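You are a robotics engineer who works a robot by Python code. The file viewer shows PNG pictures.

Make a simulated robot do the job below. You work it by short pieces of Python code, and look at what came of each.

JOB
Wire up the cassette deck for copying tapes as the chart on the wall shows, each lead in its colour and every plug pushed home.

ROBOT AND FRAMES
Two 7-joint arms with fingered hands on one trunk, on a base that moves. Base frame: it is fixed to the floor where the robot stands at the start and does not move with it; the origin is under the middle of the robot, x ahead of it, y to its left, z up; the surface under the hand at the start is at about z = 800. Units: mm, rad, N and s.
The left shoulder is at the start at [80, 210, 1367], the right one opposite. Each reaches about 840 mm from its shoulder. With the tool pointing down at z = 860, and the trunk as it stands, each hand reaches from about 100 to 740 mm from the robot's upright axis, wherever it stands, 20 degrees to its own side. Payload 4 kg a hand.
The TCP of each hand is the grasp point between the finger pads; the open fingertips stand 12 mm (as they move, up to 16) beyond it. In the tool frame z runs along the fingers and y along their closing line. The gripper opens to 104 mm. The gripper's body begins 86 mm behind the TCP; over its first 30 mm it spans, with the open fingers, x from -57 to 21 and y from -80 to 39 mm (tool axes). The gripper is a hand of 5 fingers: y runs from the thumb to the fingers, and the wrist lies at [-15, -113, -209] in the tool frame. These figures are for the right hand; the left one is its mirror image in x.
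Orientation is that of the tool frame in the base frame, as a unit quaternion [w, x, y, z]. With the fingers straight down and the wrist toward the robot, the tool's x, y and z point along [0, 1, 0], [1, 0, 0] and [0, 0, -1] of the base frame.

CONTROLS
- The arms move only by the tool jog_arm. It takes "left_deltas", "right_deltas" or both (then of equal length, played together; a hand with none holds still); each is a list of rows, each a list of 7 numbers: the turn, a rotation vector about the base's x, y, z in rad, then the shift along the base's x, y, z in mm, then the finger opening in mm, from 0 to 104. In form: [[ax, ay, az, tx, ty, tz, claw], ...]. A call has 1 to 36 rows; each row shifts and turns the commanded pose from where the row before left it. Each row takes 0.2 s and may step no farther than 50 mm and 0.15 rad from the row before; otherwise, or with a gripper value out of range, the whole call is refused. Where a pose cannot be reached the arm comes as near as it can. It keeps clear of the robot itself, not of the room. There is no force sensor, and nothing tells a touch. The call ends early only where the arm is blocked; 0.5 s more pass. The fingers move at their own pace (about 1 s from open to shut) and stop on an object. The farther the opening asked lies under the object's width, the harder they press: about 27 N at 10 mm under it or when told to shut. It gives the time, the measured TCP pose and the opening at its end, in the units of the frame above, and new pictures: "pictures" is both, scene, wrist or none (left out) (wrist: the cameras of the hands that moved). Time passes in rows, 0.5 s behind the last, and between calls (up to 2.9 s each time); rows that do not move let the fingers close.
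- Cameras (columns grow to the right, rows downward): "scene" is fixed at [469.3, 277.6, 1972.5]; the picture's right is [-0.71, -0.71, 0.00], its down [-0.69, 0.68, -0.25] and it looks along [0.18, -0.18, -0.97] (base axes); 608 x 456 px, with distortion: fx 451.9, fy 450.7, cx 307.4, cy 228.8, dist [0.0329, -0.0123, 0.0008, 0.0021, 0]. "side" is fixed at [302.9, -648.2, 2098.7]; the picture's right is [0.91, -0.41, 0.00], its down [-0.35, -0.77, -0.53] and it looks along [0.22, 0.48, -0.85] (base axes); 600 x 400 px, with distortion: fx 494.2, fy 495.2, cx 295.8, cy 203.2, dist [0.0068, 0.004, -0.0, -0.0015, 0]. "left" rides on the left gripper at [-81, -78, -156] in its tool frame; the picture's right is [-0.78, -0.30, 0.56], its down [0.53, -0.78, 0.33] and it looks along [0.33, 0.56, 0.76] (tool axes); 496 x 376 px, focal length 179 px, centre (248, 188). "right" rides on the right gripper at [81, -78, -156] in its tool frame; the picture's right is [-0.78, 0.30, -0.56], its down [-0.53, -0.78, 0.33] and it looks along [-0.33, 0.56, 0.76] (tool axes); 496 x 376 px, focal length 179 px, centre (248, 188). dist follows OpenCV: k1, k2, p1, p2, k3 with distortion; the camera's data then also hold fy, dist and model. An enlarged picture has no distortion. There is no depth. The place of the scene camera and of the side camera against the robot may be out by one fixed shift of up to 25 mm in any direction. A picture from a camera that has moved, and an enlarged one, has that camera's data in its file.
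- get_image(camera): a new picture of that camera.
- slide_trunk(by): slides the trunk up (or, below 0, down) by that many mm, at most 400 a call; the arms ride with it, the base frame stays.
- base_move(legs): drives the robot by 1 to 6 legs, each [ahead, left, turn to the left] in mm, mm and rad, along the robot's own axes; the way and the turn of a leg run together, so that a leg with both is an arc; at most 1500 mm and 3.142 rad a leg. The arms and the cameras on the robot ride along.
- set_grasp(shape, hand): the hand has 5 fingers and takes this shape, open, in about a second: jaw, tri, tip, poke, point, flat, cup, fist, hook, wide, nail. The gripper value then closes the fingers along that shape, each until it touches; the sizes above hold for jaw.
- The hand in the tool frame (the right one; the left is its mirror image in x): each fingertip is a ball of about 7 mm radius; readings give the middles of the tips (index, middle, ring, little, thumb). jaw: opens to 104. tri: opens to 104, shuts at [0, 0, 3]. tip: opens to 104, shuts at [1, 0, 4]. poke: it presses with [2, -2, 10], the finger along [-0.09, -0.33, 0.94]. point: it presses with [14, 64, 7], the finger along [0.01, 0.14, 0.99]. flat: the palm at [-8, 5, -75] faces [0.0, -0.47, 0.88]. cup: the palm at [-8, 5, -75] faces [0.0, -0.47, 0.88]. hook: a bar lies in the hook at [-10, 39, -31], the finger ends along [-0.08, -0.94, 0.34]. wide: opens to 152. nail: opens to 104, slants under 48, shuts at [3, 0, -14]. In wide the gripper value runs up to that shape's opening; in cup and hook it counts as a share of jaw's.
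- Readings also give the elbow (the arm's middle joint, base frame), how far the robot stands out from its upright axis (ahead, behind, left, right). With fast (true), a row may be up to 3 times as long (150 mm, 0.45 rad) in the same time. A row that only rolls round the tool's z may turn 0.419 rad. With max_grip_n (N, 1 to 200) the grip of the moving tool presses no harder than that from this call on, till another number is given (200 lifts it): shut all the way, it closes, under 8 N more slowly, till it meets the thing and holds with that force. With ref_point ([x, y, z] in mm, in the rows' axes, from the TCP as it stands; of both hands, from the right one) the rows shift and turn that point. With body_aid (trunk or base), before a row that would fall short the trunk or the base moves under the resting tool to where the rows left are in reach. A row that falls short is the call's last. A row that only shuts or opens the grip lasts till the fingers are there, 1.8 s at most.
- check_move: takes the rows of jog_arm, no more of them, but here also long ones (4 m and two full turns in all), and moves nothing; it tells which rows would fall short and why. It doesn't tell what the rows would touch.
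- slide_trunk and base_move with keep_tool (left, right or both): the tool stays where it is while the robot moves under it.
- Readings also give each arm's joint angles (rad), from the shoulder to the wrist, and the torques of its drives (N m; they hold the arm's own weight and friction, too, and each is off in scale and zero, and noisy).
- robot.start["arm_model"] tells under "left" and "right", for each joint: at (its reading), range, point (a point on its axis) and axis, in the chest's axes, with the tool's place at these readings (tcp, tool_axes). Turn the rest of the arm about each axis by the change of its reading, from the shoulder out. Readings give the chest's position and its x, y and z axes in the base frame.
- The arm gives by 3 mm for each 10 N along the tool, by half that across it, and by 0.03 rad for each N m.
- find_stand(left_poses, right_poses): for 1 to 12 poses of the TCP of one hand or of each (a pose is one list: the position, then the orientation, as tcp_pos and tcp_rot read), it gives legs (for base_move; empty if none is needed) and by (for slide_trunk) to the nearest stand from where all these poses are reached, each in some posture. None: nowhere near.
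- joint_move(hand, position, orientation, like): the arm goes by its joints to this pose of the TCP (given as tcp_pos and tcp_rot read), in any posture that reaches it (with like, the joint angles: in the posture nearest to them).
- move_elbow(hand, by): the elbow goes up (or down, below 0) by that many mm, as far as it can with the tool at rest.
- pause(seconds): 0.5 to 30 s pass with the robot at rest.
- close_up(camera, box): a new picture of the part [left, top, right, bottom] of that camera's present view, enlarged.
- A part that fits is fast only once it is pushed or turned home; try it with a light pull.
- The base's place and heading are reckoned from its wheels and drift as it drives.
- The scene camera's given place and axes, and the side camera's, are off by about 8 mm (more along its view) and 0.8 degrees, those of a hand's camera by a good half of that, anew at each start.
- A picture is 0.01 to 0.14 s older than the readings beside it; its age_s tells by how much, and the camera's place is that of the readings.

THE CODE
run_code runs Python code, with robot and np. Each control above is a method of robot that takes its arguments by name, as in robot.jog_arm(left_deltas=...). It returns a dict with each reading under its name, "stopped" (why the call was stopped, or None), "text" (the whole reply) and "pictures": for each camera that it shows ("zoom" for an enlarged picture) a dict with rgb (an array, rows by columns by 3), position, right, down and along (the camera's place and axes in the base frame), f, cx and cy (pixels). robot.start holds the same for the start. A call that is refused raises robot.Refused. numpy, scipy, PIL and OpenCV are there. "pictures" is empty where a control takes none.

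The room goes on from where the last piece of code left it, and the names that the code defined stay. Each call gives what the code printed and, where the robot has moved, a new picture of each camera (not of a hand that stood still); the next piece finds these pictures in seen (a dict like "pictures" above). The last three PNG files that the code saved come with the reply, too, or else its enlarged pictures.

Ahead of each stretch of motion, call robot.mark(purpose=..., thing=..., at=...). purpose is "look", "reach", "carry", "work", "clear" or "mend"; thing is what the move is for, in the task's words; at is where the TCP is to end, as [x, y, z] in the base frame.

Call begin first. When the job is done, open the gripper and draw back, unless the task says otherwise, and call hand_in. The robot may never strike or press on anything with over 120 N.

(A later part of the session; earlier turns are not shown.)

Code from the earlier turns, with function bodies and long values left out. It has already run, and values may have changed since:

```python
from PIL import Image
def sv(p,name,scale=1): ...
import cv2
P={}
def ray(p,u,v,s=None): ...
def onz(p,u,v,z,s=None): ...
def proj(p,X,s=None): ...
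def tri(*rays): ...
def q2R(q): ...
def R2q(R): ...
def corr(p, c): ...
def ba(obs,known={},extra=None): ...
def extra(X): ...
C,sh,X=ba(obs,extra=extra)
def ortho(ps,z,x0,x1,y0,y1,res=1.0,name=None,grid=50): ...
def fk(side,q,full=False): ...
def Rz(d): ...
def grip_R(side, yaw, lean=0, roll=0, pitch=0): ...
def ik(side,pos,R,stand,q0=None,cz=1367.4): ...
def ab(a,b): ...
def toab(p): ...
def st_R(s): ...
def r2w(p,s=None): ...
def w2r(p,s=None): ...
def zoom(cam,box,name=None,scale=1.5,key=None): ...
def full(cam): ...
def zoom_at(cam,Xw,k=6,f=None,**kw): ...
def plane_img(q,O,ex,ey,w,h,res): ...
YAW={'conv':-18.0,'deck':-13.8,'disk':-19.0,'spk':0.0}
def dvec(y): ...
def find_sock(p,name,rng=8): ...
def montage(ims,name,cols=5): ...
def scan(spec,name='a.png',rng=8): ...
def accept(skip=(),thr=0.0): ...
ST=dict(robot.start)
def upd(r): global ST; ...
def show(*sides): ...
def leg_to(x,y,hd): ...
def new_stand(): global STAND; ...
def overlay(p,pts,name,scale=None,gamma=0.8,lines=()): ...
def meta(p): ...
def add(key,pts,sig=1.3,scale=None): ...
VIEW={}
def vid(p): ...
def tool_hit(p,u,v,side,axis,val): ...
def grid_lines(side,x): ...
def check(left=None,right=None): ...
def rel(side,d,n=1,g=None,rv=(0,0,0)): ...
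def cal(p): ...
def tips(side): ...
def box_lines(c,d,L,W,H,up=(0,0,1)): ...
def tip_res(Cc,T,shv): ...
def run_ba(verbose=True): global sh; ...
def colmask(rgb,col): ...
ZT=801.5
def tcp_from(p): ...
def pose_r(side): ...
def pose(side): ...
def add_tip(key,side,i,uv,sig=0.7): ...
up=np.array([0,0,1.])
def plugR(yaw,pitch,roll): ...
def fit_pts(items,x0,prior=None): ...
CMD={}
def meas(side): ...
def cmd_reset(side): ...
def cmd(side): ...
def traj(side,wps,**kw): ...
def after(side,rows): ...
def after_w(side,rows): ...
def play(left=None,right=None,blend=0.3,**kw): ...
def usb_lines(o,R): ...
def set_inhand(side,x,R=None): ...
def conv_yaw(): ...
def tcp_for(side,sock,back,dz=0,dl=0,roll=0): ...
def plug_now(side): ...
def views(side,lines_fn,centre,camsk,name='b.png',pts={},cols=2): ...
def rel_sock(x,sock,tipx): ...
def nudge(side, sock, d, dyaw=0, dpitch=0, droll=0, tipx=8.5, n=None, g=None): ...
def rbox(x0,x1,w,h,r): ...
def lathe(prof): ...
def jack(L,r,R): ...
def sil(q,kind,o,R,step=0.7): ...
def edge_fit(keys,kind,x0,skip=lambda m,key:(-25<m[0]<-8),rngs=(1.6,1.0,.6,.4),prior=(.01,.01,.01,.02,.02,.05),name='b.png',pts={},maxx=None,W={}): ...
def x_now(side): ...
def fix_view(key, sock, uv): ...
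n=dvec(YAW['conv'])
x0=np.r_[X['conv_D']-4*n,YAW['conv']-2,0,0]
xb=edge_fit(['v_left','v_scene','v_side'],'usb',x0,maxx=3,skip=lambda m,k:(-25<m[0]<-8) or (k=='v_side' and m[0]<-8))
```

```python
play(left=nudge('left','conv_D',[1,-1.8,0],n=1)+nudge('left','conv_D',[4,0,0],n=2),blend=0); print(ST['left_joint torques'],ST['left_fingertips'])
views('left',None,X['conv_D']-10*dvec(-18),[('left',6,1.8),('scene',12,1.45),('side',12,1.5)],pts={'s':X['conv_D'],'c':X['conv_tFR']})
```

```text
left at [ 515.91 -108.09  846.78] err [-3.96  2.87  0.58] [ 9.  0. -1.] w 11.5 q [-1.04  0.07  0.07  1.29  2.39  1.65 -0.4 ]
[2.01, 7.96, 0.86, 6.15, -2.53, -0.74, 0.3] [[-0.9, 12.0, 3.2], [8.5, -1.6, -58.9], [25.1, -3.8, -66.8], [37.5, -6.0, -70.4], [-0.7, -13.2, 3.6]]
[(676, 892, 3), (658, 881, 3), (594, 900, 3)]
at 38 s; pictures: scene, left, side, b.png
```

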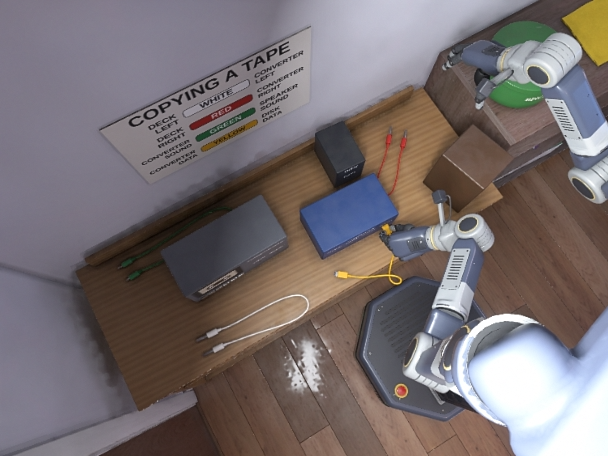

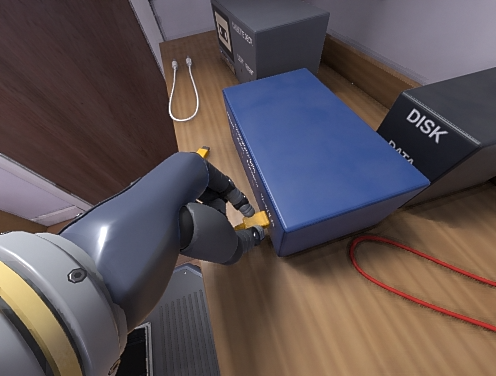

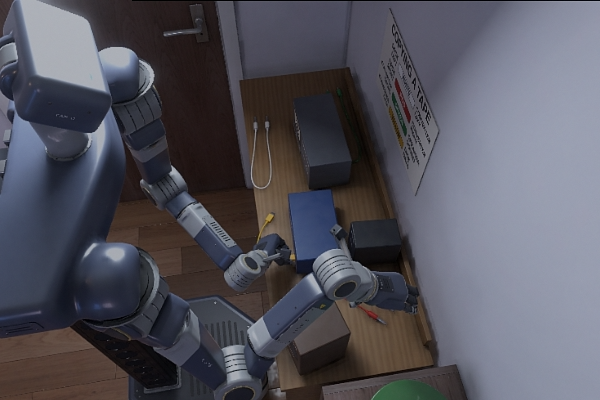

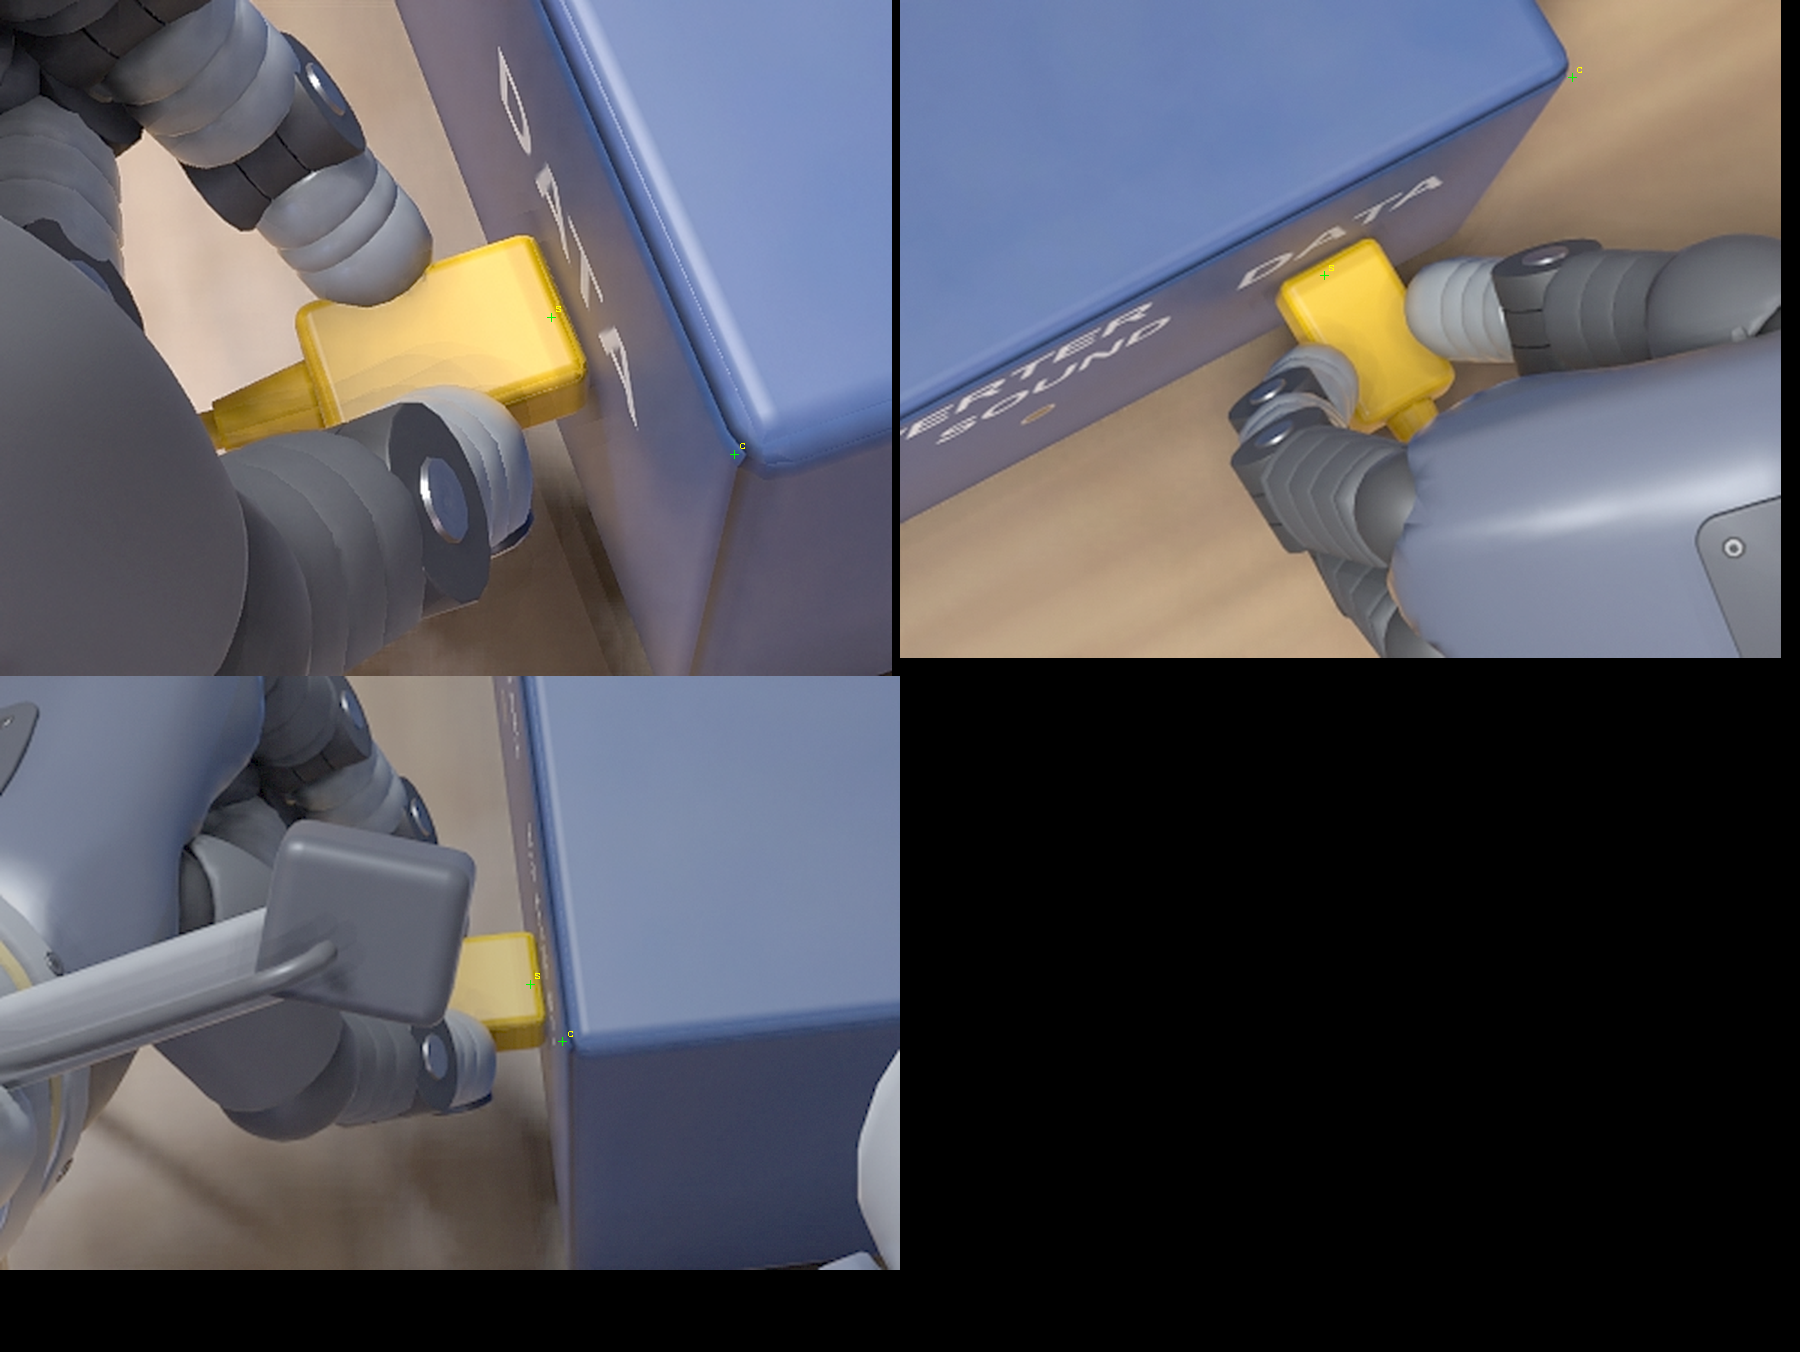

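```python
robot.mark(purpose='work',thing='yellow plug, light pull',at=list(cmd('left')[0]-7.5*n))
play(left=nudge('left','conv_D',[-7.5,1.5,0],n=3),blend=0); print(ST['left_joint torques'],ST['left_fingertips'])
views('left',None,X['conv_D']-10*dvec(-18),[('left',6,1.6),('side',12,1.4)],pts={'s':X['conv_D'],'c':X['conv_tFR']})
p=zoom_at('scene',[490,-20,806],k=5,scale=1.5,key='scB'); overlay(p,{},'c.png')
```

```text
left at [ 513.98 -109.04  846.58] err [ 0.77 -1.83  0.38] [ 5. -5. -5.] w 11.6 q [-1.05  0.06  0.06  1.3   2.39  1.65 -0.39]
[0.05, 3.49, -0.58, 4.92, -0.68, 1.32, 0.11] [[-0.9, 12.0, 3.2], [8.5, -1.6, -58.9], [25.1, -3.8, -66.8], [37.5, -6.0, -70.4], [-2.6, -13.6, 3.0]]
[(601, 793, 3), (554, 840, 3)]
at 39 s; pictures: scene, side, b.png, c.png
```

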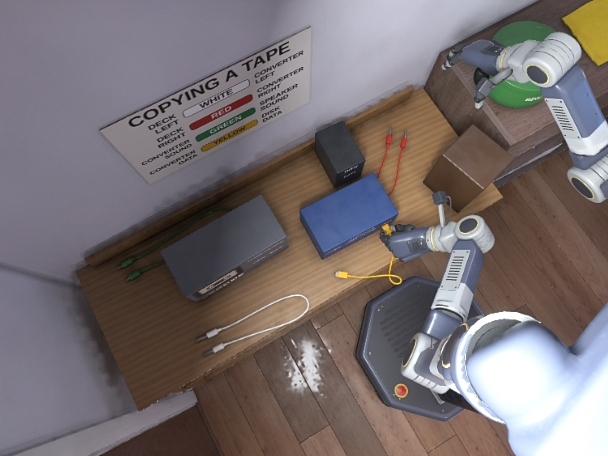

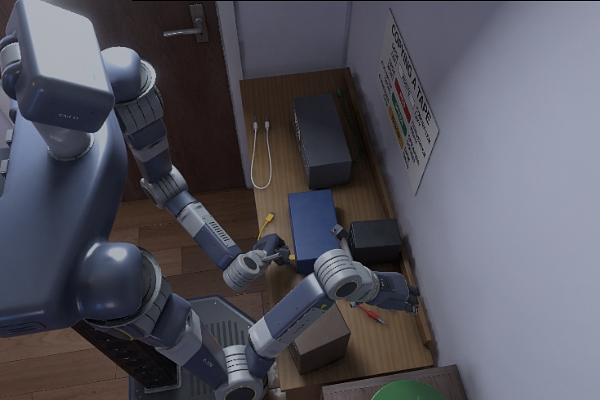

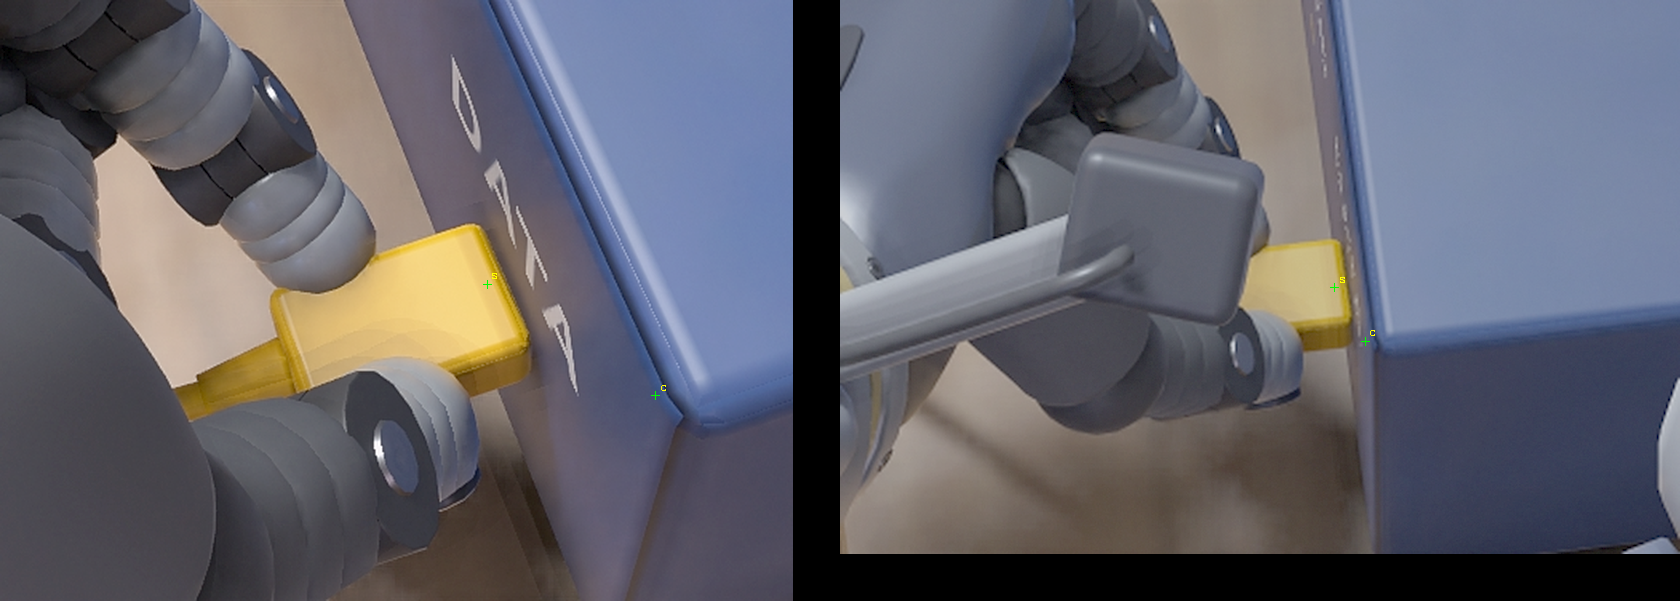

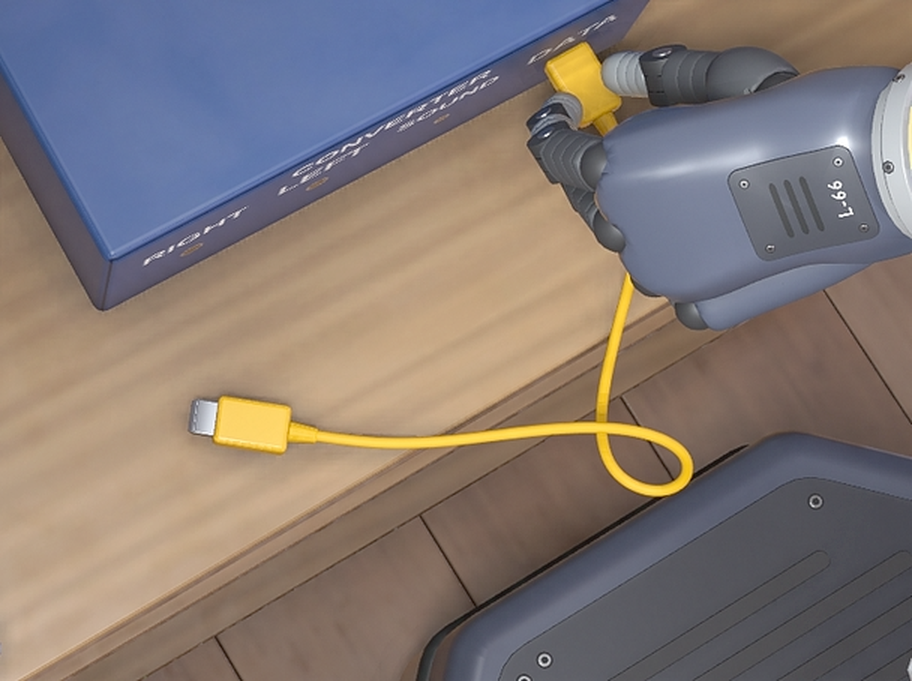

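```python
_cal=cal
def cal(p):
    q=_cal(p)
    if 'fix' in p: q['position']=q['position']+p['fix']
    return q
def fix_view(key,sock,uv):
    p=P[key]; p.pop('fix',None); q=cal(p); o,d=ray(q,*uv); e=X[sock]-o; p['fix']=e-(e@d)*d; print(key,'shift',p['fix'])
q=cal(P['sd1']);print('rail foot',[toab(onz(q,u,v,ZT)) for u,v in[(587,0),(690,350),(770,585)]],'disk bBR',toab(onz(q,683,348,ZT)))
DEV={}
for d in('disk','conv','deck'):
    c=np.array([X[d+'_t'+k] for k in('FL','FR','BR','BL')]); f=(c[2]+c[3]-c[0]-c[1])/2; w=(c[0]+c[3]-c[1]-c[2])/2
    DEV[d]=dict(c=c.mean(0),yaw=(np.degrees(np.arctan2(f[1],f[0]))*np.linalg.norm(f)+(np.degrees(np.arctan2(w[1],w[0]))-90)*np.linalg.norm(w))/(np.linalg.norm(f)+np.linalg.norm(w)),D=np.linalg.norm(f),W=np.linalg.norm(w)); print(d,DEV[d],toab(DEV[d]['c']))
DISK0=dict(DEV['disk'])
def rect(c,yaw,D,W): return [np.r_[c[:2],0]+Rz(yaw)@[i*D/2,j*W/2,0] for i,j in[(-1,1),(-1,-1),(1,-1),(1,1),(-1,1)]]
print([toab(p) for p in rect(DISK0['c'],DISK0['yaw'],DISK0['D'],DISK0['W'])])
ctr=np.array([738.5,-229,0]); print([toab(p) for p in rect(ctr,10,DISK0['D'],DISK0['W'])])
ps=[cal(zoom('scene',[290,100,510,265]))]
im=ortho(ps,805,500,850,-420,-50,0.4,grid=50)
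for c,y,col in[(DISK0['c'],DISK0['yaw'],(255,255,0)),(ctr,10,(0,255,0)),(DEV['conv']['c'],DEV['conv']['yaw'],(0,255,255))]:
    D,W=(DISK0['D'],DISK0['W']) if col!=(0,255,255) else (DEV['conv']['D'],DEV['conv']['W'])
    cv2.polylines(im,[np.array([[(-50-p[1])/.4,(850-p[0])/.4] for p in rect(c,y,D,W)],np.int32)],False,col,1)
Image.fromarray(im).save('a.png')
nd=dvec(DISK0['yaw']); g0=DISK0['c']-32*nd; g0[2]=DISK0['c'][2]-27; Rg0=grip_R('right',DISK0['yaw']+180,-18)
g1=ctr-32*dvec(10); g1[2]=g0[2]; Rg1=grip_R('right',190,-18)
r1=traj('right',[(g0+[-25,-20,110],Rg0,104),(g0+[0,0,45],Rg0,104),(g0,Rg0,104),(g1,Rg1,104)]); check(right=r1); print(g0,g1)
```

```text
rail foot [array([844.34, 229.85]), array([842.06, -18.25]), array([ 846.65, -164.  ])] disk bBR [838.37 -16.32]
disk {'c': array([ 754.49, -167.72,  909.55]), 'yaw': np.float64(-19.103199195563494), 'D': np.float64(125.48768534026506), 'W': np.float64(81.82918814227561)} [772.45  26.53]
conv {'c': array([617.28, -60.43, 889.68]), 'yaw': np.float64(-17.940206032408334), 'D': np.float64(125.12885395387072), 'W': np.float64(216.85516206531497)} [612.74  96.05]
deck {'c': array([772.38, 221.11, 924.08]), 'yaw': np.float64(-13.824669670692655), 'D': np.float64(125.16946022488379), 'W': np.float64(277.80790276234427)} [692.42 407.46]
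[array([713.19,  72.35]), array([706.63,  -9.22]), array([831.71, -19.29]), array([838.28,  62.27]), array([713.19,  72.35])]
[array([698.25, -25.59]), array([ 732.19, -100.05]), array([846.38, -48.01]), array([812.44,  26.45]), array([698.25, -25.59])]
20 rows: every row is in reach
right fingertips at the last pose, as now bent (base frame): [[692.0, -182.0, 879.0], [708.0, -178.0, 883.0], [723.0, -175.0, 892.0], [731.0, -176.0, 915.0], [717.0, -296.0, 882.0]]
[ 724.25 -157.25  882.55] [ 706.99 -234.56  882.55]
at 39 s; pictures: scene, side, a.png
```

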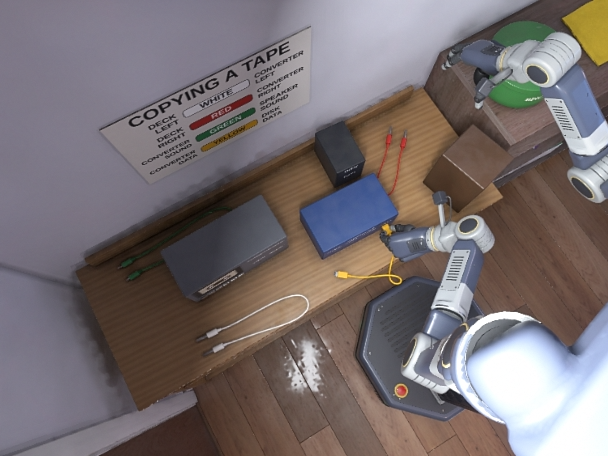

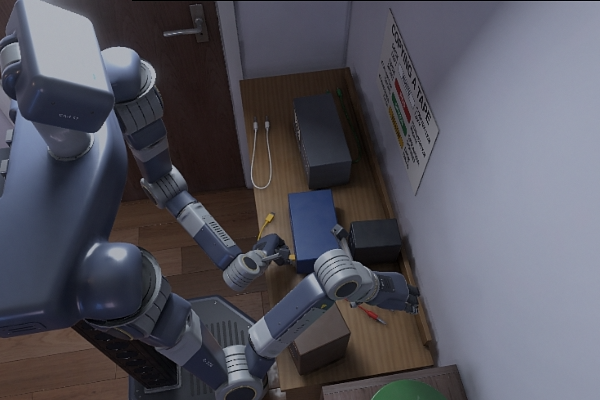

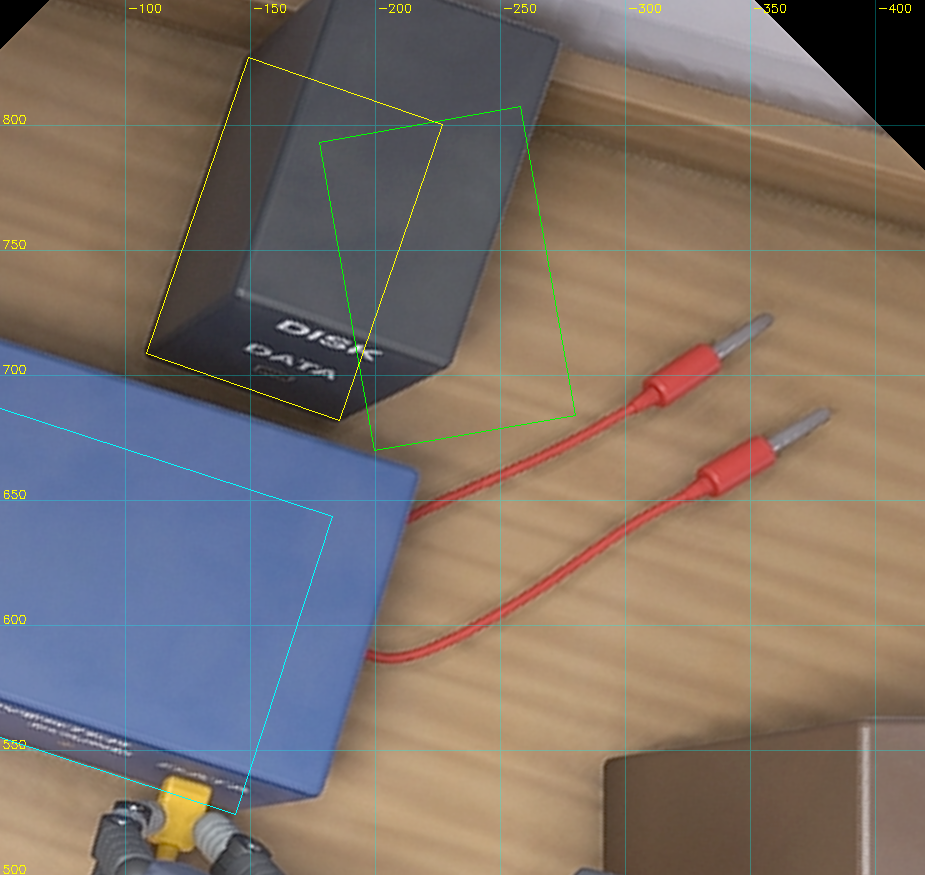

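```python
ctr=np.array([732.7,-227.5,0]); g1=ctr-32*dvec(10); g1[2]=g0[2]
t,R=cmd('left'); Lw=np.array([600,250,975.]); RLw=grip_R('left',-40,32)
l0=rel('left',[0,0,0],1,g=36)
l1=traj('left',[(t-22*n+45*up,R,36),([520,40,965],grip_R('left',-28,32),36),(Lw,RLw,36)],v=42); l1=[r[:6]+[36.] for r in l1]
r1=traj('right',[(g0+[-20,-40,130],Rg0,104),(g0+[0,0,60],Rg0,104)],v=35); r1=[[0]*6+[104.]]*2+r1
check(left=l1,right=r1)
robot.mark(purpose='clear',thing='yellow plug',at=list(Lw))
play(left=l0,blend=0)
robot.mark(purpose='reach',thing='disk',at=list(g0))
play(left=l1,right=r1); print(ST['right_elbow'],ST['left_elbow'],ST['chest position'])
p=zoom_at('right',DISK0['c']-[30,0,20],k=2.5,scale=2,key='rd'); overlay(p,{k:v for k,v in X.items() if k[:4] in('disk','conv')},'a.png')
```

```text
18 rows: left hand would fall short: row 11, 12 (row 11: joint 2, 5 at its end (1 is at the shoulder); short by 11.0 mm and 0.017 rad; another posture of the arm reaches the last pose; with body_aid the robot looks for a place from which the rows are in reach)
left fingertips at the last pose, as now bent (base frame): [[613.0, 255.0, 973.0], [573.0, 271.0, 1021.0], [558.0, 281.0, 1018.0], [547.0, 288.0, 1016.0], [598.0, 235.0, 974.0]]
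right fingertips at the last pose, as now bent (base frame): [[739.0, -104.0, 939.0], [755.0, -109.0, 943.0], [769.0, -114.0, 952.0], [776.0, -118.0, 975.0], [705.0, -217.0, 942.0]]
left at [ 513.13 -106.22  846.16] err [-0.06  0.99 -0.04] [ 6. -4. -1.] w 37.4 q [-1.05  0.05  0.06  1.3   2.4   1.65 -0.39]
left at [576.4  199.84 972.45] err [-23.79 -50.07  -2.55] [ -1. -11.  56.] w 37.3 q [-1.15 -1.16  0.68  2.05  2.85  0.89 -0.72]
right at [ 672.24 -258.74 1056.17] err [ -52.38 -101.3   113.61] [  97.   54. -465.] w 103.6 q [ 0.34  0.69 -0.83  1.51  0.66 -1.25 -0.5 ]
[309.5, -422.9, 1128.6] [213.3, 372.5, 1259.9] [143.8, -83.4, 1366.6]
at 44 s; pictures: scene, right, left, side, a.png
```

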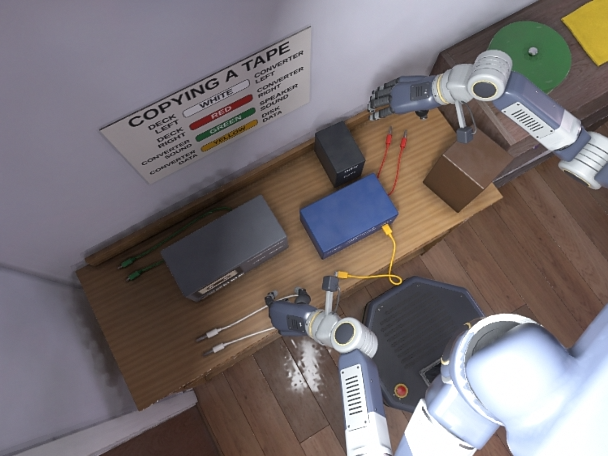

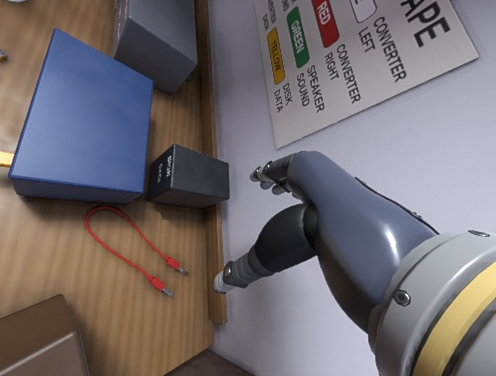

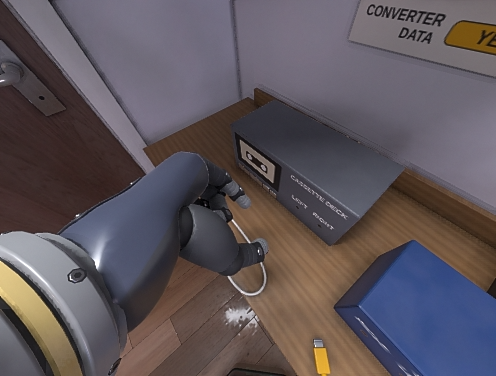

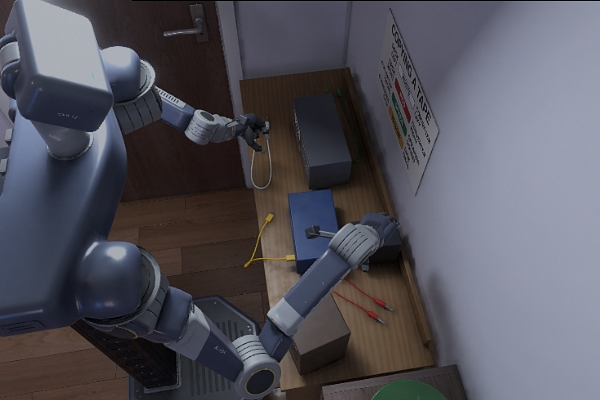

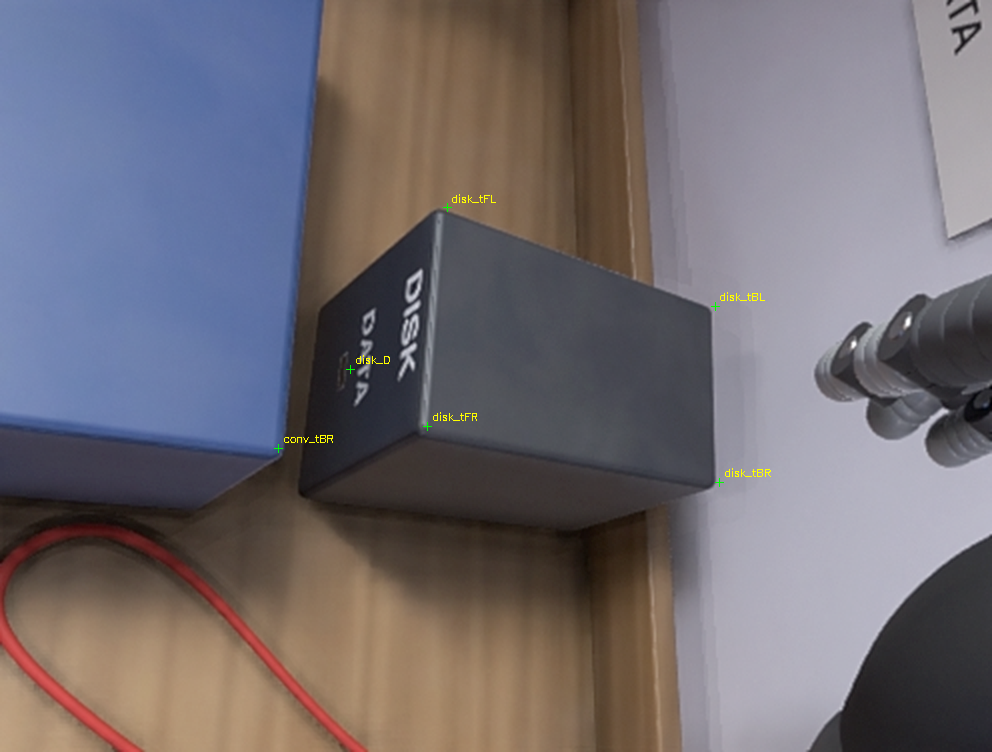

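```python
_play2=play
def play(left=None,right=None,force=False,**kw):
    if not force and len(left or right)>3:
        t=check(left,right) if False else None
        a={}; l,r_=left,right
        if l and r_:
            n_=max(len(l),len(r_)); l=l+[[0]*6+[l[-1][6]]]*(n_-len(l)); r_=r_+[[0]*6+[r_[-1][6]]]*(n_-len(r_))
        if l: a['left_deltas']=l[:36]
        if r_: a['right_deltas']=r_[:36]
        t=robot.check_move(**a)['text']
        if 'every row is in reach' not in t: raise RuntimeError(t)
    return _play2(left,right,**kw)
cmd_reset('left');cmd_reset('right')
add('rd',{'disk_tFL':(440,209),'disk_tFR':(421,431),'disk_tBL':(711,308),'disk_tBR':(714,486)})
scan({'right':['disk_D'],'left':['deck_L','deck_R']},'a.png',rng=12); accept(thr=0.6)
robot.mark(purpose='reach',thing='disk',at=list(g0))
r1=traj('right',[(g0+[-4,-8,105],Rg0,104),(g0+[0,0,55],Rg0,104)],v=35); play(right=r1); print(ST['right_elbow'],ST['right_fingertips'])
scan({'right':['disk_D']},'a.png',rng=12); accept(thr=0.6)
T=tips('right')
p=zoom_at('right',g0+[0,0,30],k=2.2,scale=2,key='rd2'); overlay(p,{**{k:v for k,v in X.items() if k[:4] in('disk','conv')},'i':T[0],'t':T[4]},'b.png')
p=zoom_at('side',g0+[0,0,30],k=6,scale=1.5,key='sd_r'); a=overlay(p,{'i':T[0],'m':T[1],'t':T[4]},None,gamma=.5)
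p=zoom_at('scene',g0+[0,0,30],k=6,scale=1.5,key='sc_r'); montage([a,overlay(p,{'i':T[0],'m':T[1],'t':T[4]},None)],'c.png')
```

```text
0 right disk_D 0.81 [-0.9 -7.6]
1 left deck_L 0.77 [-0.7 -2.2]
2 left deck_R 0.75 [-0.3 -2. ]
right at [ 728.   -158.98  937.  ] err [ 3.74 -1.74 -0.55] [-0. -1.  3.] w 103.9 q [-0.    0.81 -0.87  0.87  0.98 -0.87 -1.13]
[364.9, -371.0, 1150.6] [[6.1, 58.0, 2.8], [-11.2, 58.8, 3.8], [-27.8, 58.7, -0.7], [-43.1, 56.7, -19.5], [-0.3, -58.8, 1.8]]
0 right disk_D 0.81 [ 0.9 -4. ]
at 46 s; pictures: scene, right, side, a.png, b.png, c.png
```

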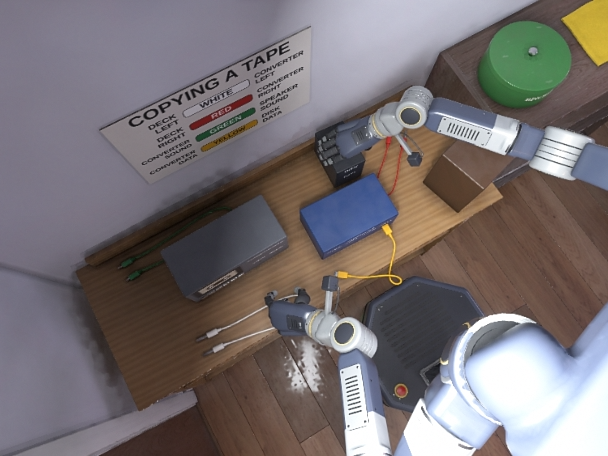

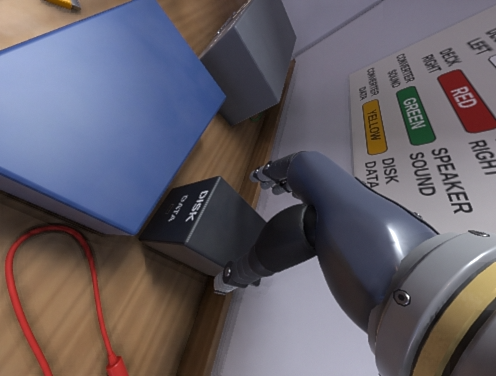

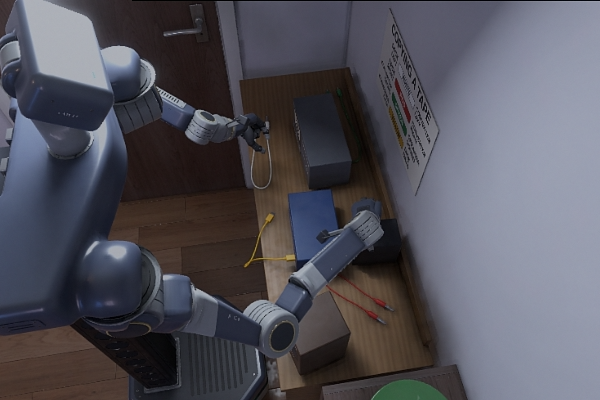

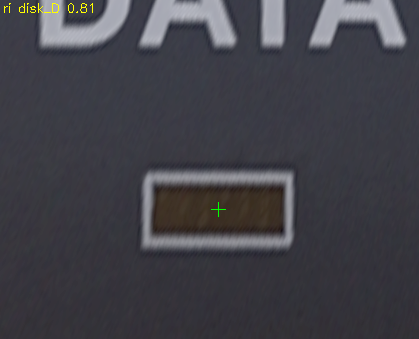

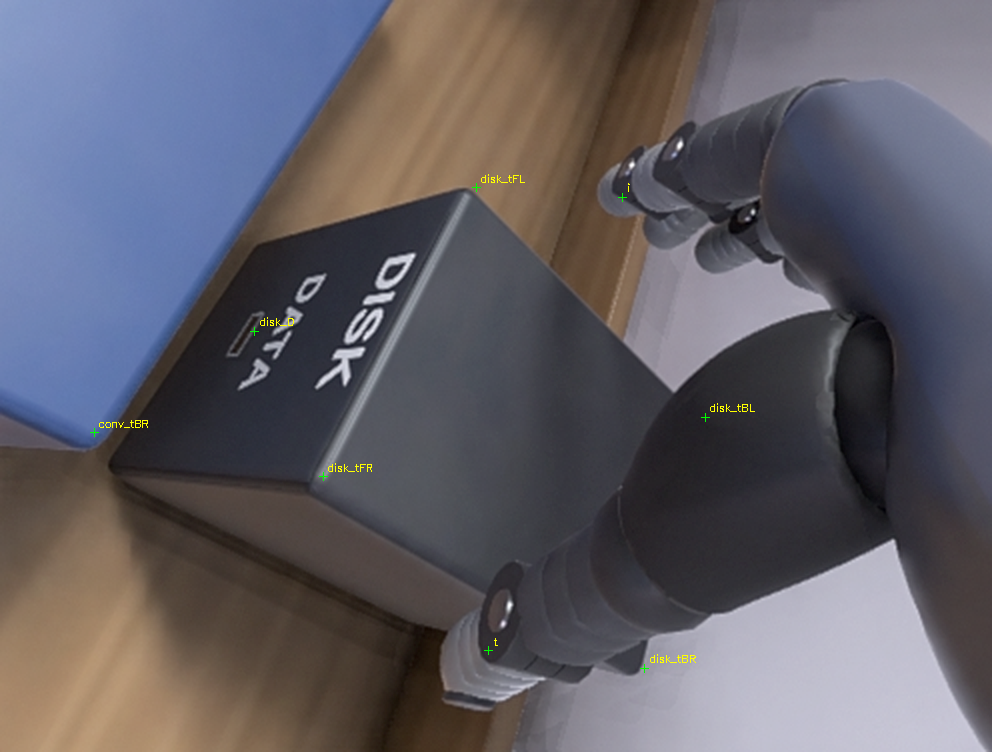

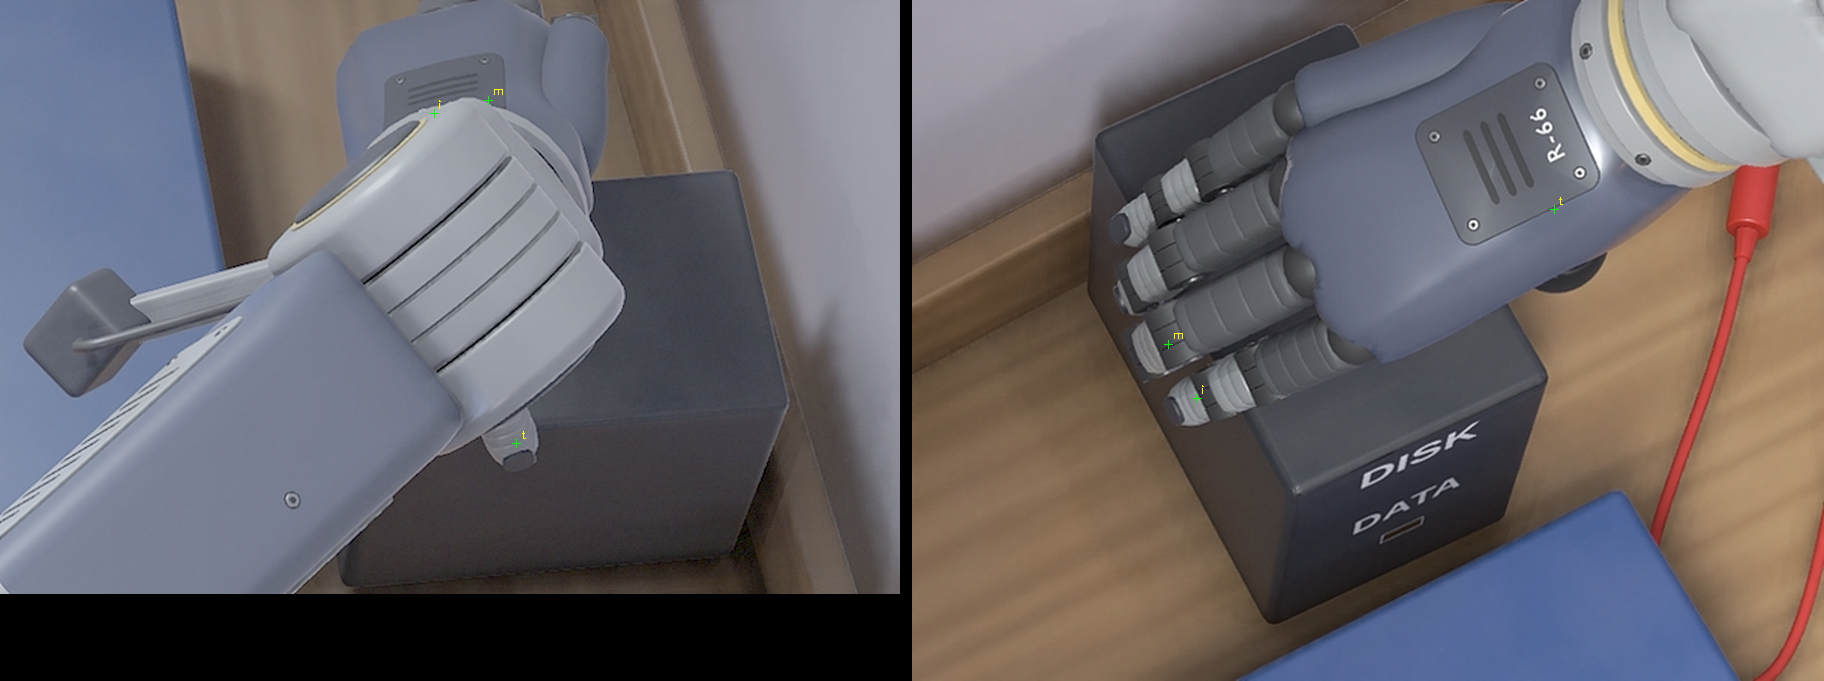

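```python
add('rd2',{'disk_tFL':(469,187),'disk_tFR':(314,488),'disk_tBR':(639,675)},sig=2)
add_tip('rd2','right',0,(620,192)); add_tip('rd2','right',4,(476,668),1.2); add_tip('sd_r','right',4,(515,445),1); add_tip('sc_r','right',0,(1190-912,403),1)
run_ba()
c=np.array([X['disk_t'+k] for k in('FL','FR','BR','BL')]).mean(0); dsh=c-DISK0['c']; print(dsh); DISK0['c']=c; g0=g0+dsh; g1=g1+dsh; ctr=ctr+dsh
CMD['right'][0]=meas('right')[0]
r1=traj('right',[(g0,Rg0,104)],v=25)
play(right=r1); play(right=rel('right',[0,0,0],1,g=60),blend=0); print(ST['right_fingertips'],ST['right_elbow'])
p=zoom_at('right',g0,k=2.2,scale=1.7); a=overlay(p,{},None)
p=zoom_at('scene',g0,k=6,scale=1.4); montage([a,overlay(p,{},None)],'c.png')
```

```text
socket rms mm 0.05 view rms [0.67 0.61 0.47 0.36 0.84 0.75] tips [ 0.2 -1.5  0.4 -1.6 -2.1 -1.2 -0.2 -0.7 -0.8 -0.9  0.2  0.9 -1.8  1.9 -0.1  1.6 -0.5 -0.2 -0.7  1.8  0.9 -2.2  0.  -1.1  1.7 -1. ]
{'scene': array([ 0.4, -1.3, -7.4,  7.4,  6.5,  4.4]), 'side': array([-0.5,  2.7, -0.7, -3.6, -3.3,  1.2]), 'left': array([-1.1, -0.8,  3.2, -2.2, -2. ,  4.6]), 'right': array([ 2.2, -0.7,  3. , -2.8,  1.1, -2. ])} [ -7.85 -20.22  10.66] TS [-0.85  1.03  3.59]
{'deck_L': array([697.4, 182.6, 840.8]), 'deck_R': array([685.5, 133.9, 840.8]), 'conv_R': array([579.9,  30.1, 840.8]), 'conv_L': array([564.5, -17.6, 840.8]), 'conv_S': array([549. , -65.3, 840.8]), 'conv_D': array([ 533.6, -113. ,  840.8]), 'disk_D': array([ 694. , -147.5,  840.9])}
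table z 803.9550893036666 tips z 805.8384502769017
[ 1.06 -1.03 -0.15]
right at [ 723.49 -156.29  885.57] err [-1.81  2.    3.17] [-2. -2.  2.] w 103.9 q [-0.07  0.78 -0.83  0.71  1.04 -0.75 -1.26]
right at [ 723.5  -155.02  884.35] err [-1.25  2.67  1.  ] [-1. -2.  4.] w 96.6 q [-0.07  0.78 -0.83  0.71  1.05 -0.75 -1.26]
[[6.0, 59.2, 2.5], [-10.7, 44.1, 4.1], [-28.2, 44.1, 0.1], [-42.2, 42.6, -13.4], [-0.8, -63.8, -0.1]] [361.4, -356.5, 1144.4]
at 48 s; pictures: scene, right, side, c.png
```

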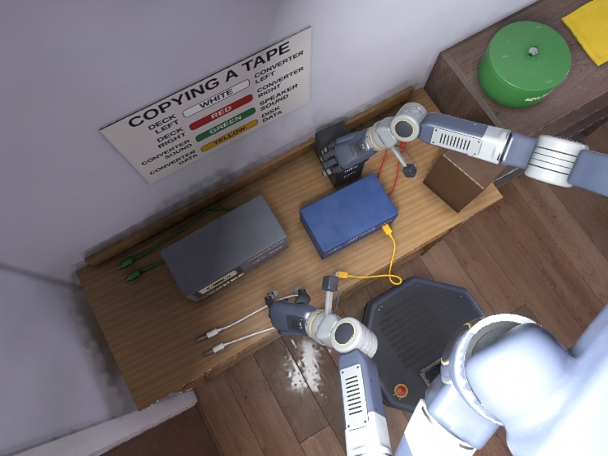

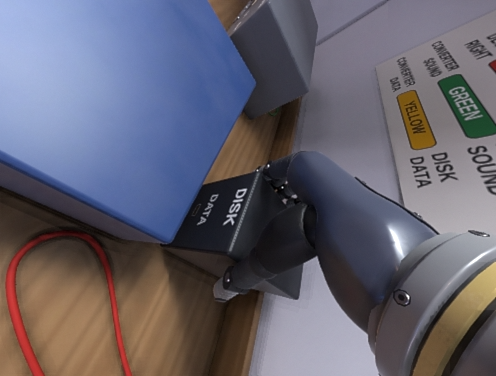

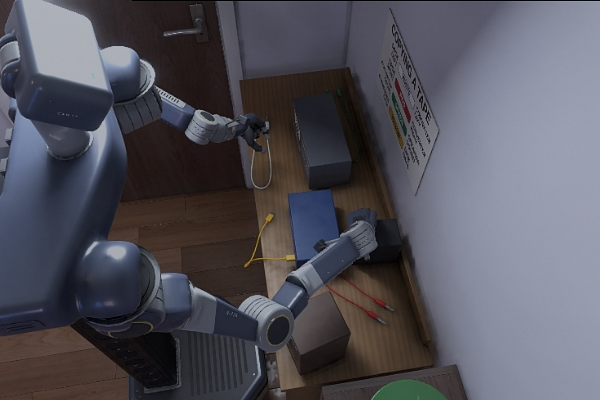

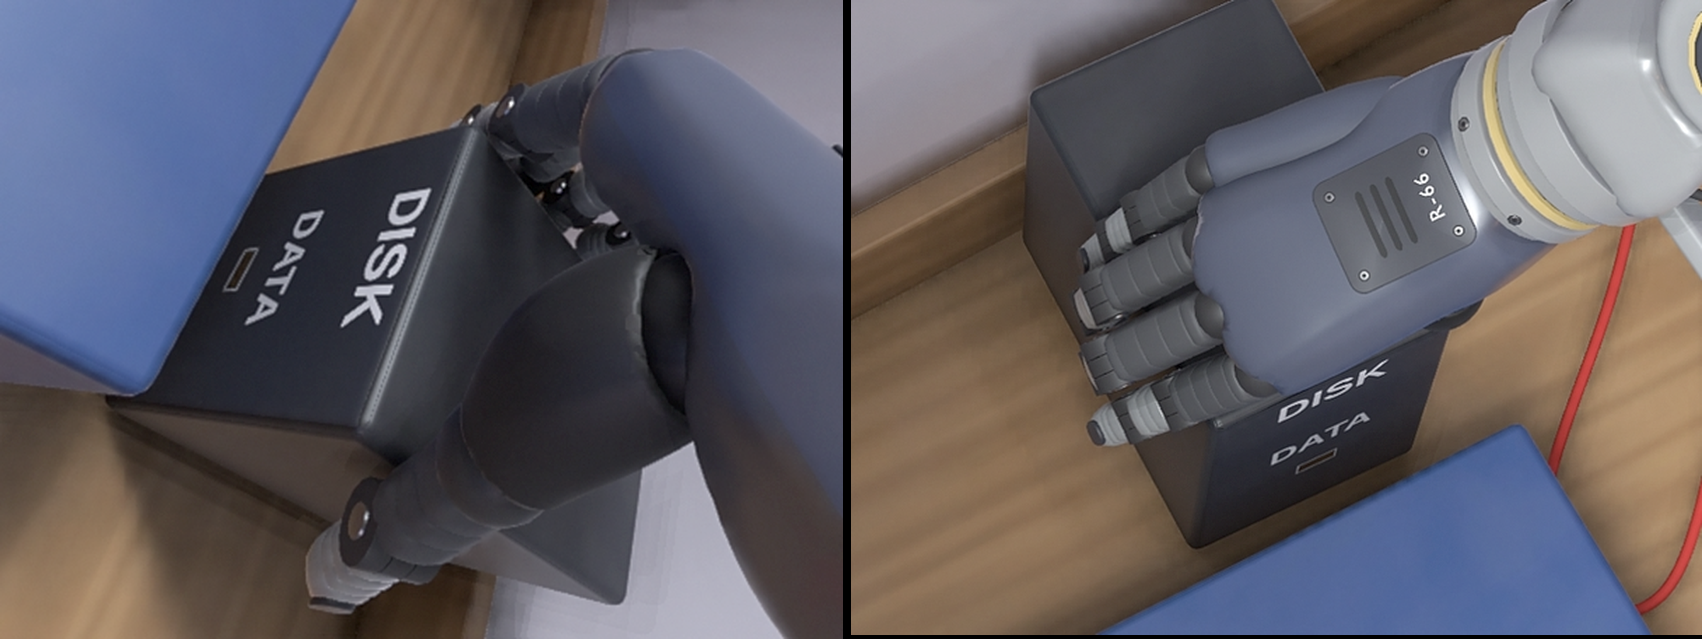

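```python
def disk_pose_hand(f):
    c=DISK0['c']+(ctr-DISK0['c'])*f; c[2]=0; y=DISK0['yaw']+(10-DISK0['yaw'])*f
    return c,y
t0,R0=cmd('right'); c0,y0=disk_pose_hand(0)
def hand_at(f,dz):
    c,y=disk_pose_hand(f); Q=Rz(y-y0); return (c+Q@(t0-c0)+[0,0,dz],Q@R0,60)
robot.mark(purpose='carry',thing='disk, shifted to free its socket',at=list(hand_at(1,3)[0]))
play(right=traj('right',[hand_at(0.05,3),hand_at(0.5,3)],v=12,w=.08),blend=0); print(ST['right_fingertips'],ST['right_elbow'])
def disk_lines(c,y,H=108):
    cc=np.r_[c[:2],ZT+H/2]; return [(l,(0,255,0)) for l in box_lines(cc,dvec(y),DISK0['D']+1,DISK0['W']+1,H)]
L=disk_lines(*disk_pose_hand(.5))
p=zoom_at('side',g0+[10,-30,-20],k=5,scale=1.4); a=overlay(p,{},None,gamma=.5,lines=L)
p=zoom_at('scene',g0+[10,-30,-20],k=5,scale=1.4); montage([a,overlay(p,{},None,lines=L)],'c.png')
```

```text
right at [ 709.03 -189.74  885.94] err [-3.02  5.94 -0.42] [6. 3. 6.] w 92.5 q [ 0.01  0.8  -0.79  0.65  1.24 -0.96 -1.7 ]
[[6.0, 58.1, 2.9], [-11.6, 48.4, 4.5], [-27.4, 49.3, 1.3], [-43.2, 49.5, -15.2], [-1.8, -51.3, 2.9]] [362.8, -376.2, 1149.2]
at 50 s; pictures: scene, right, side, c.png
```

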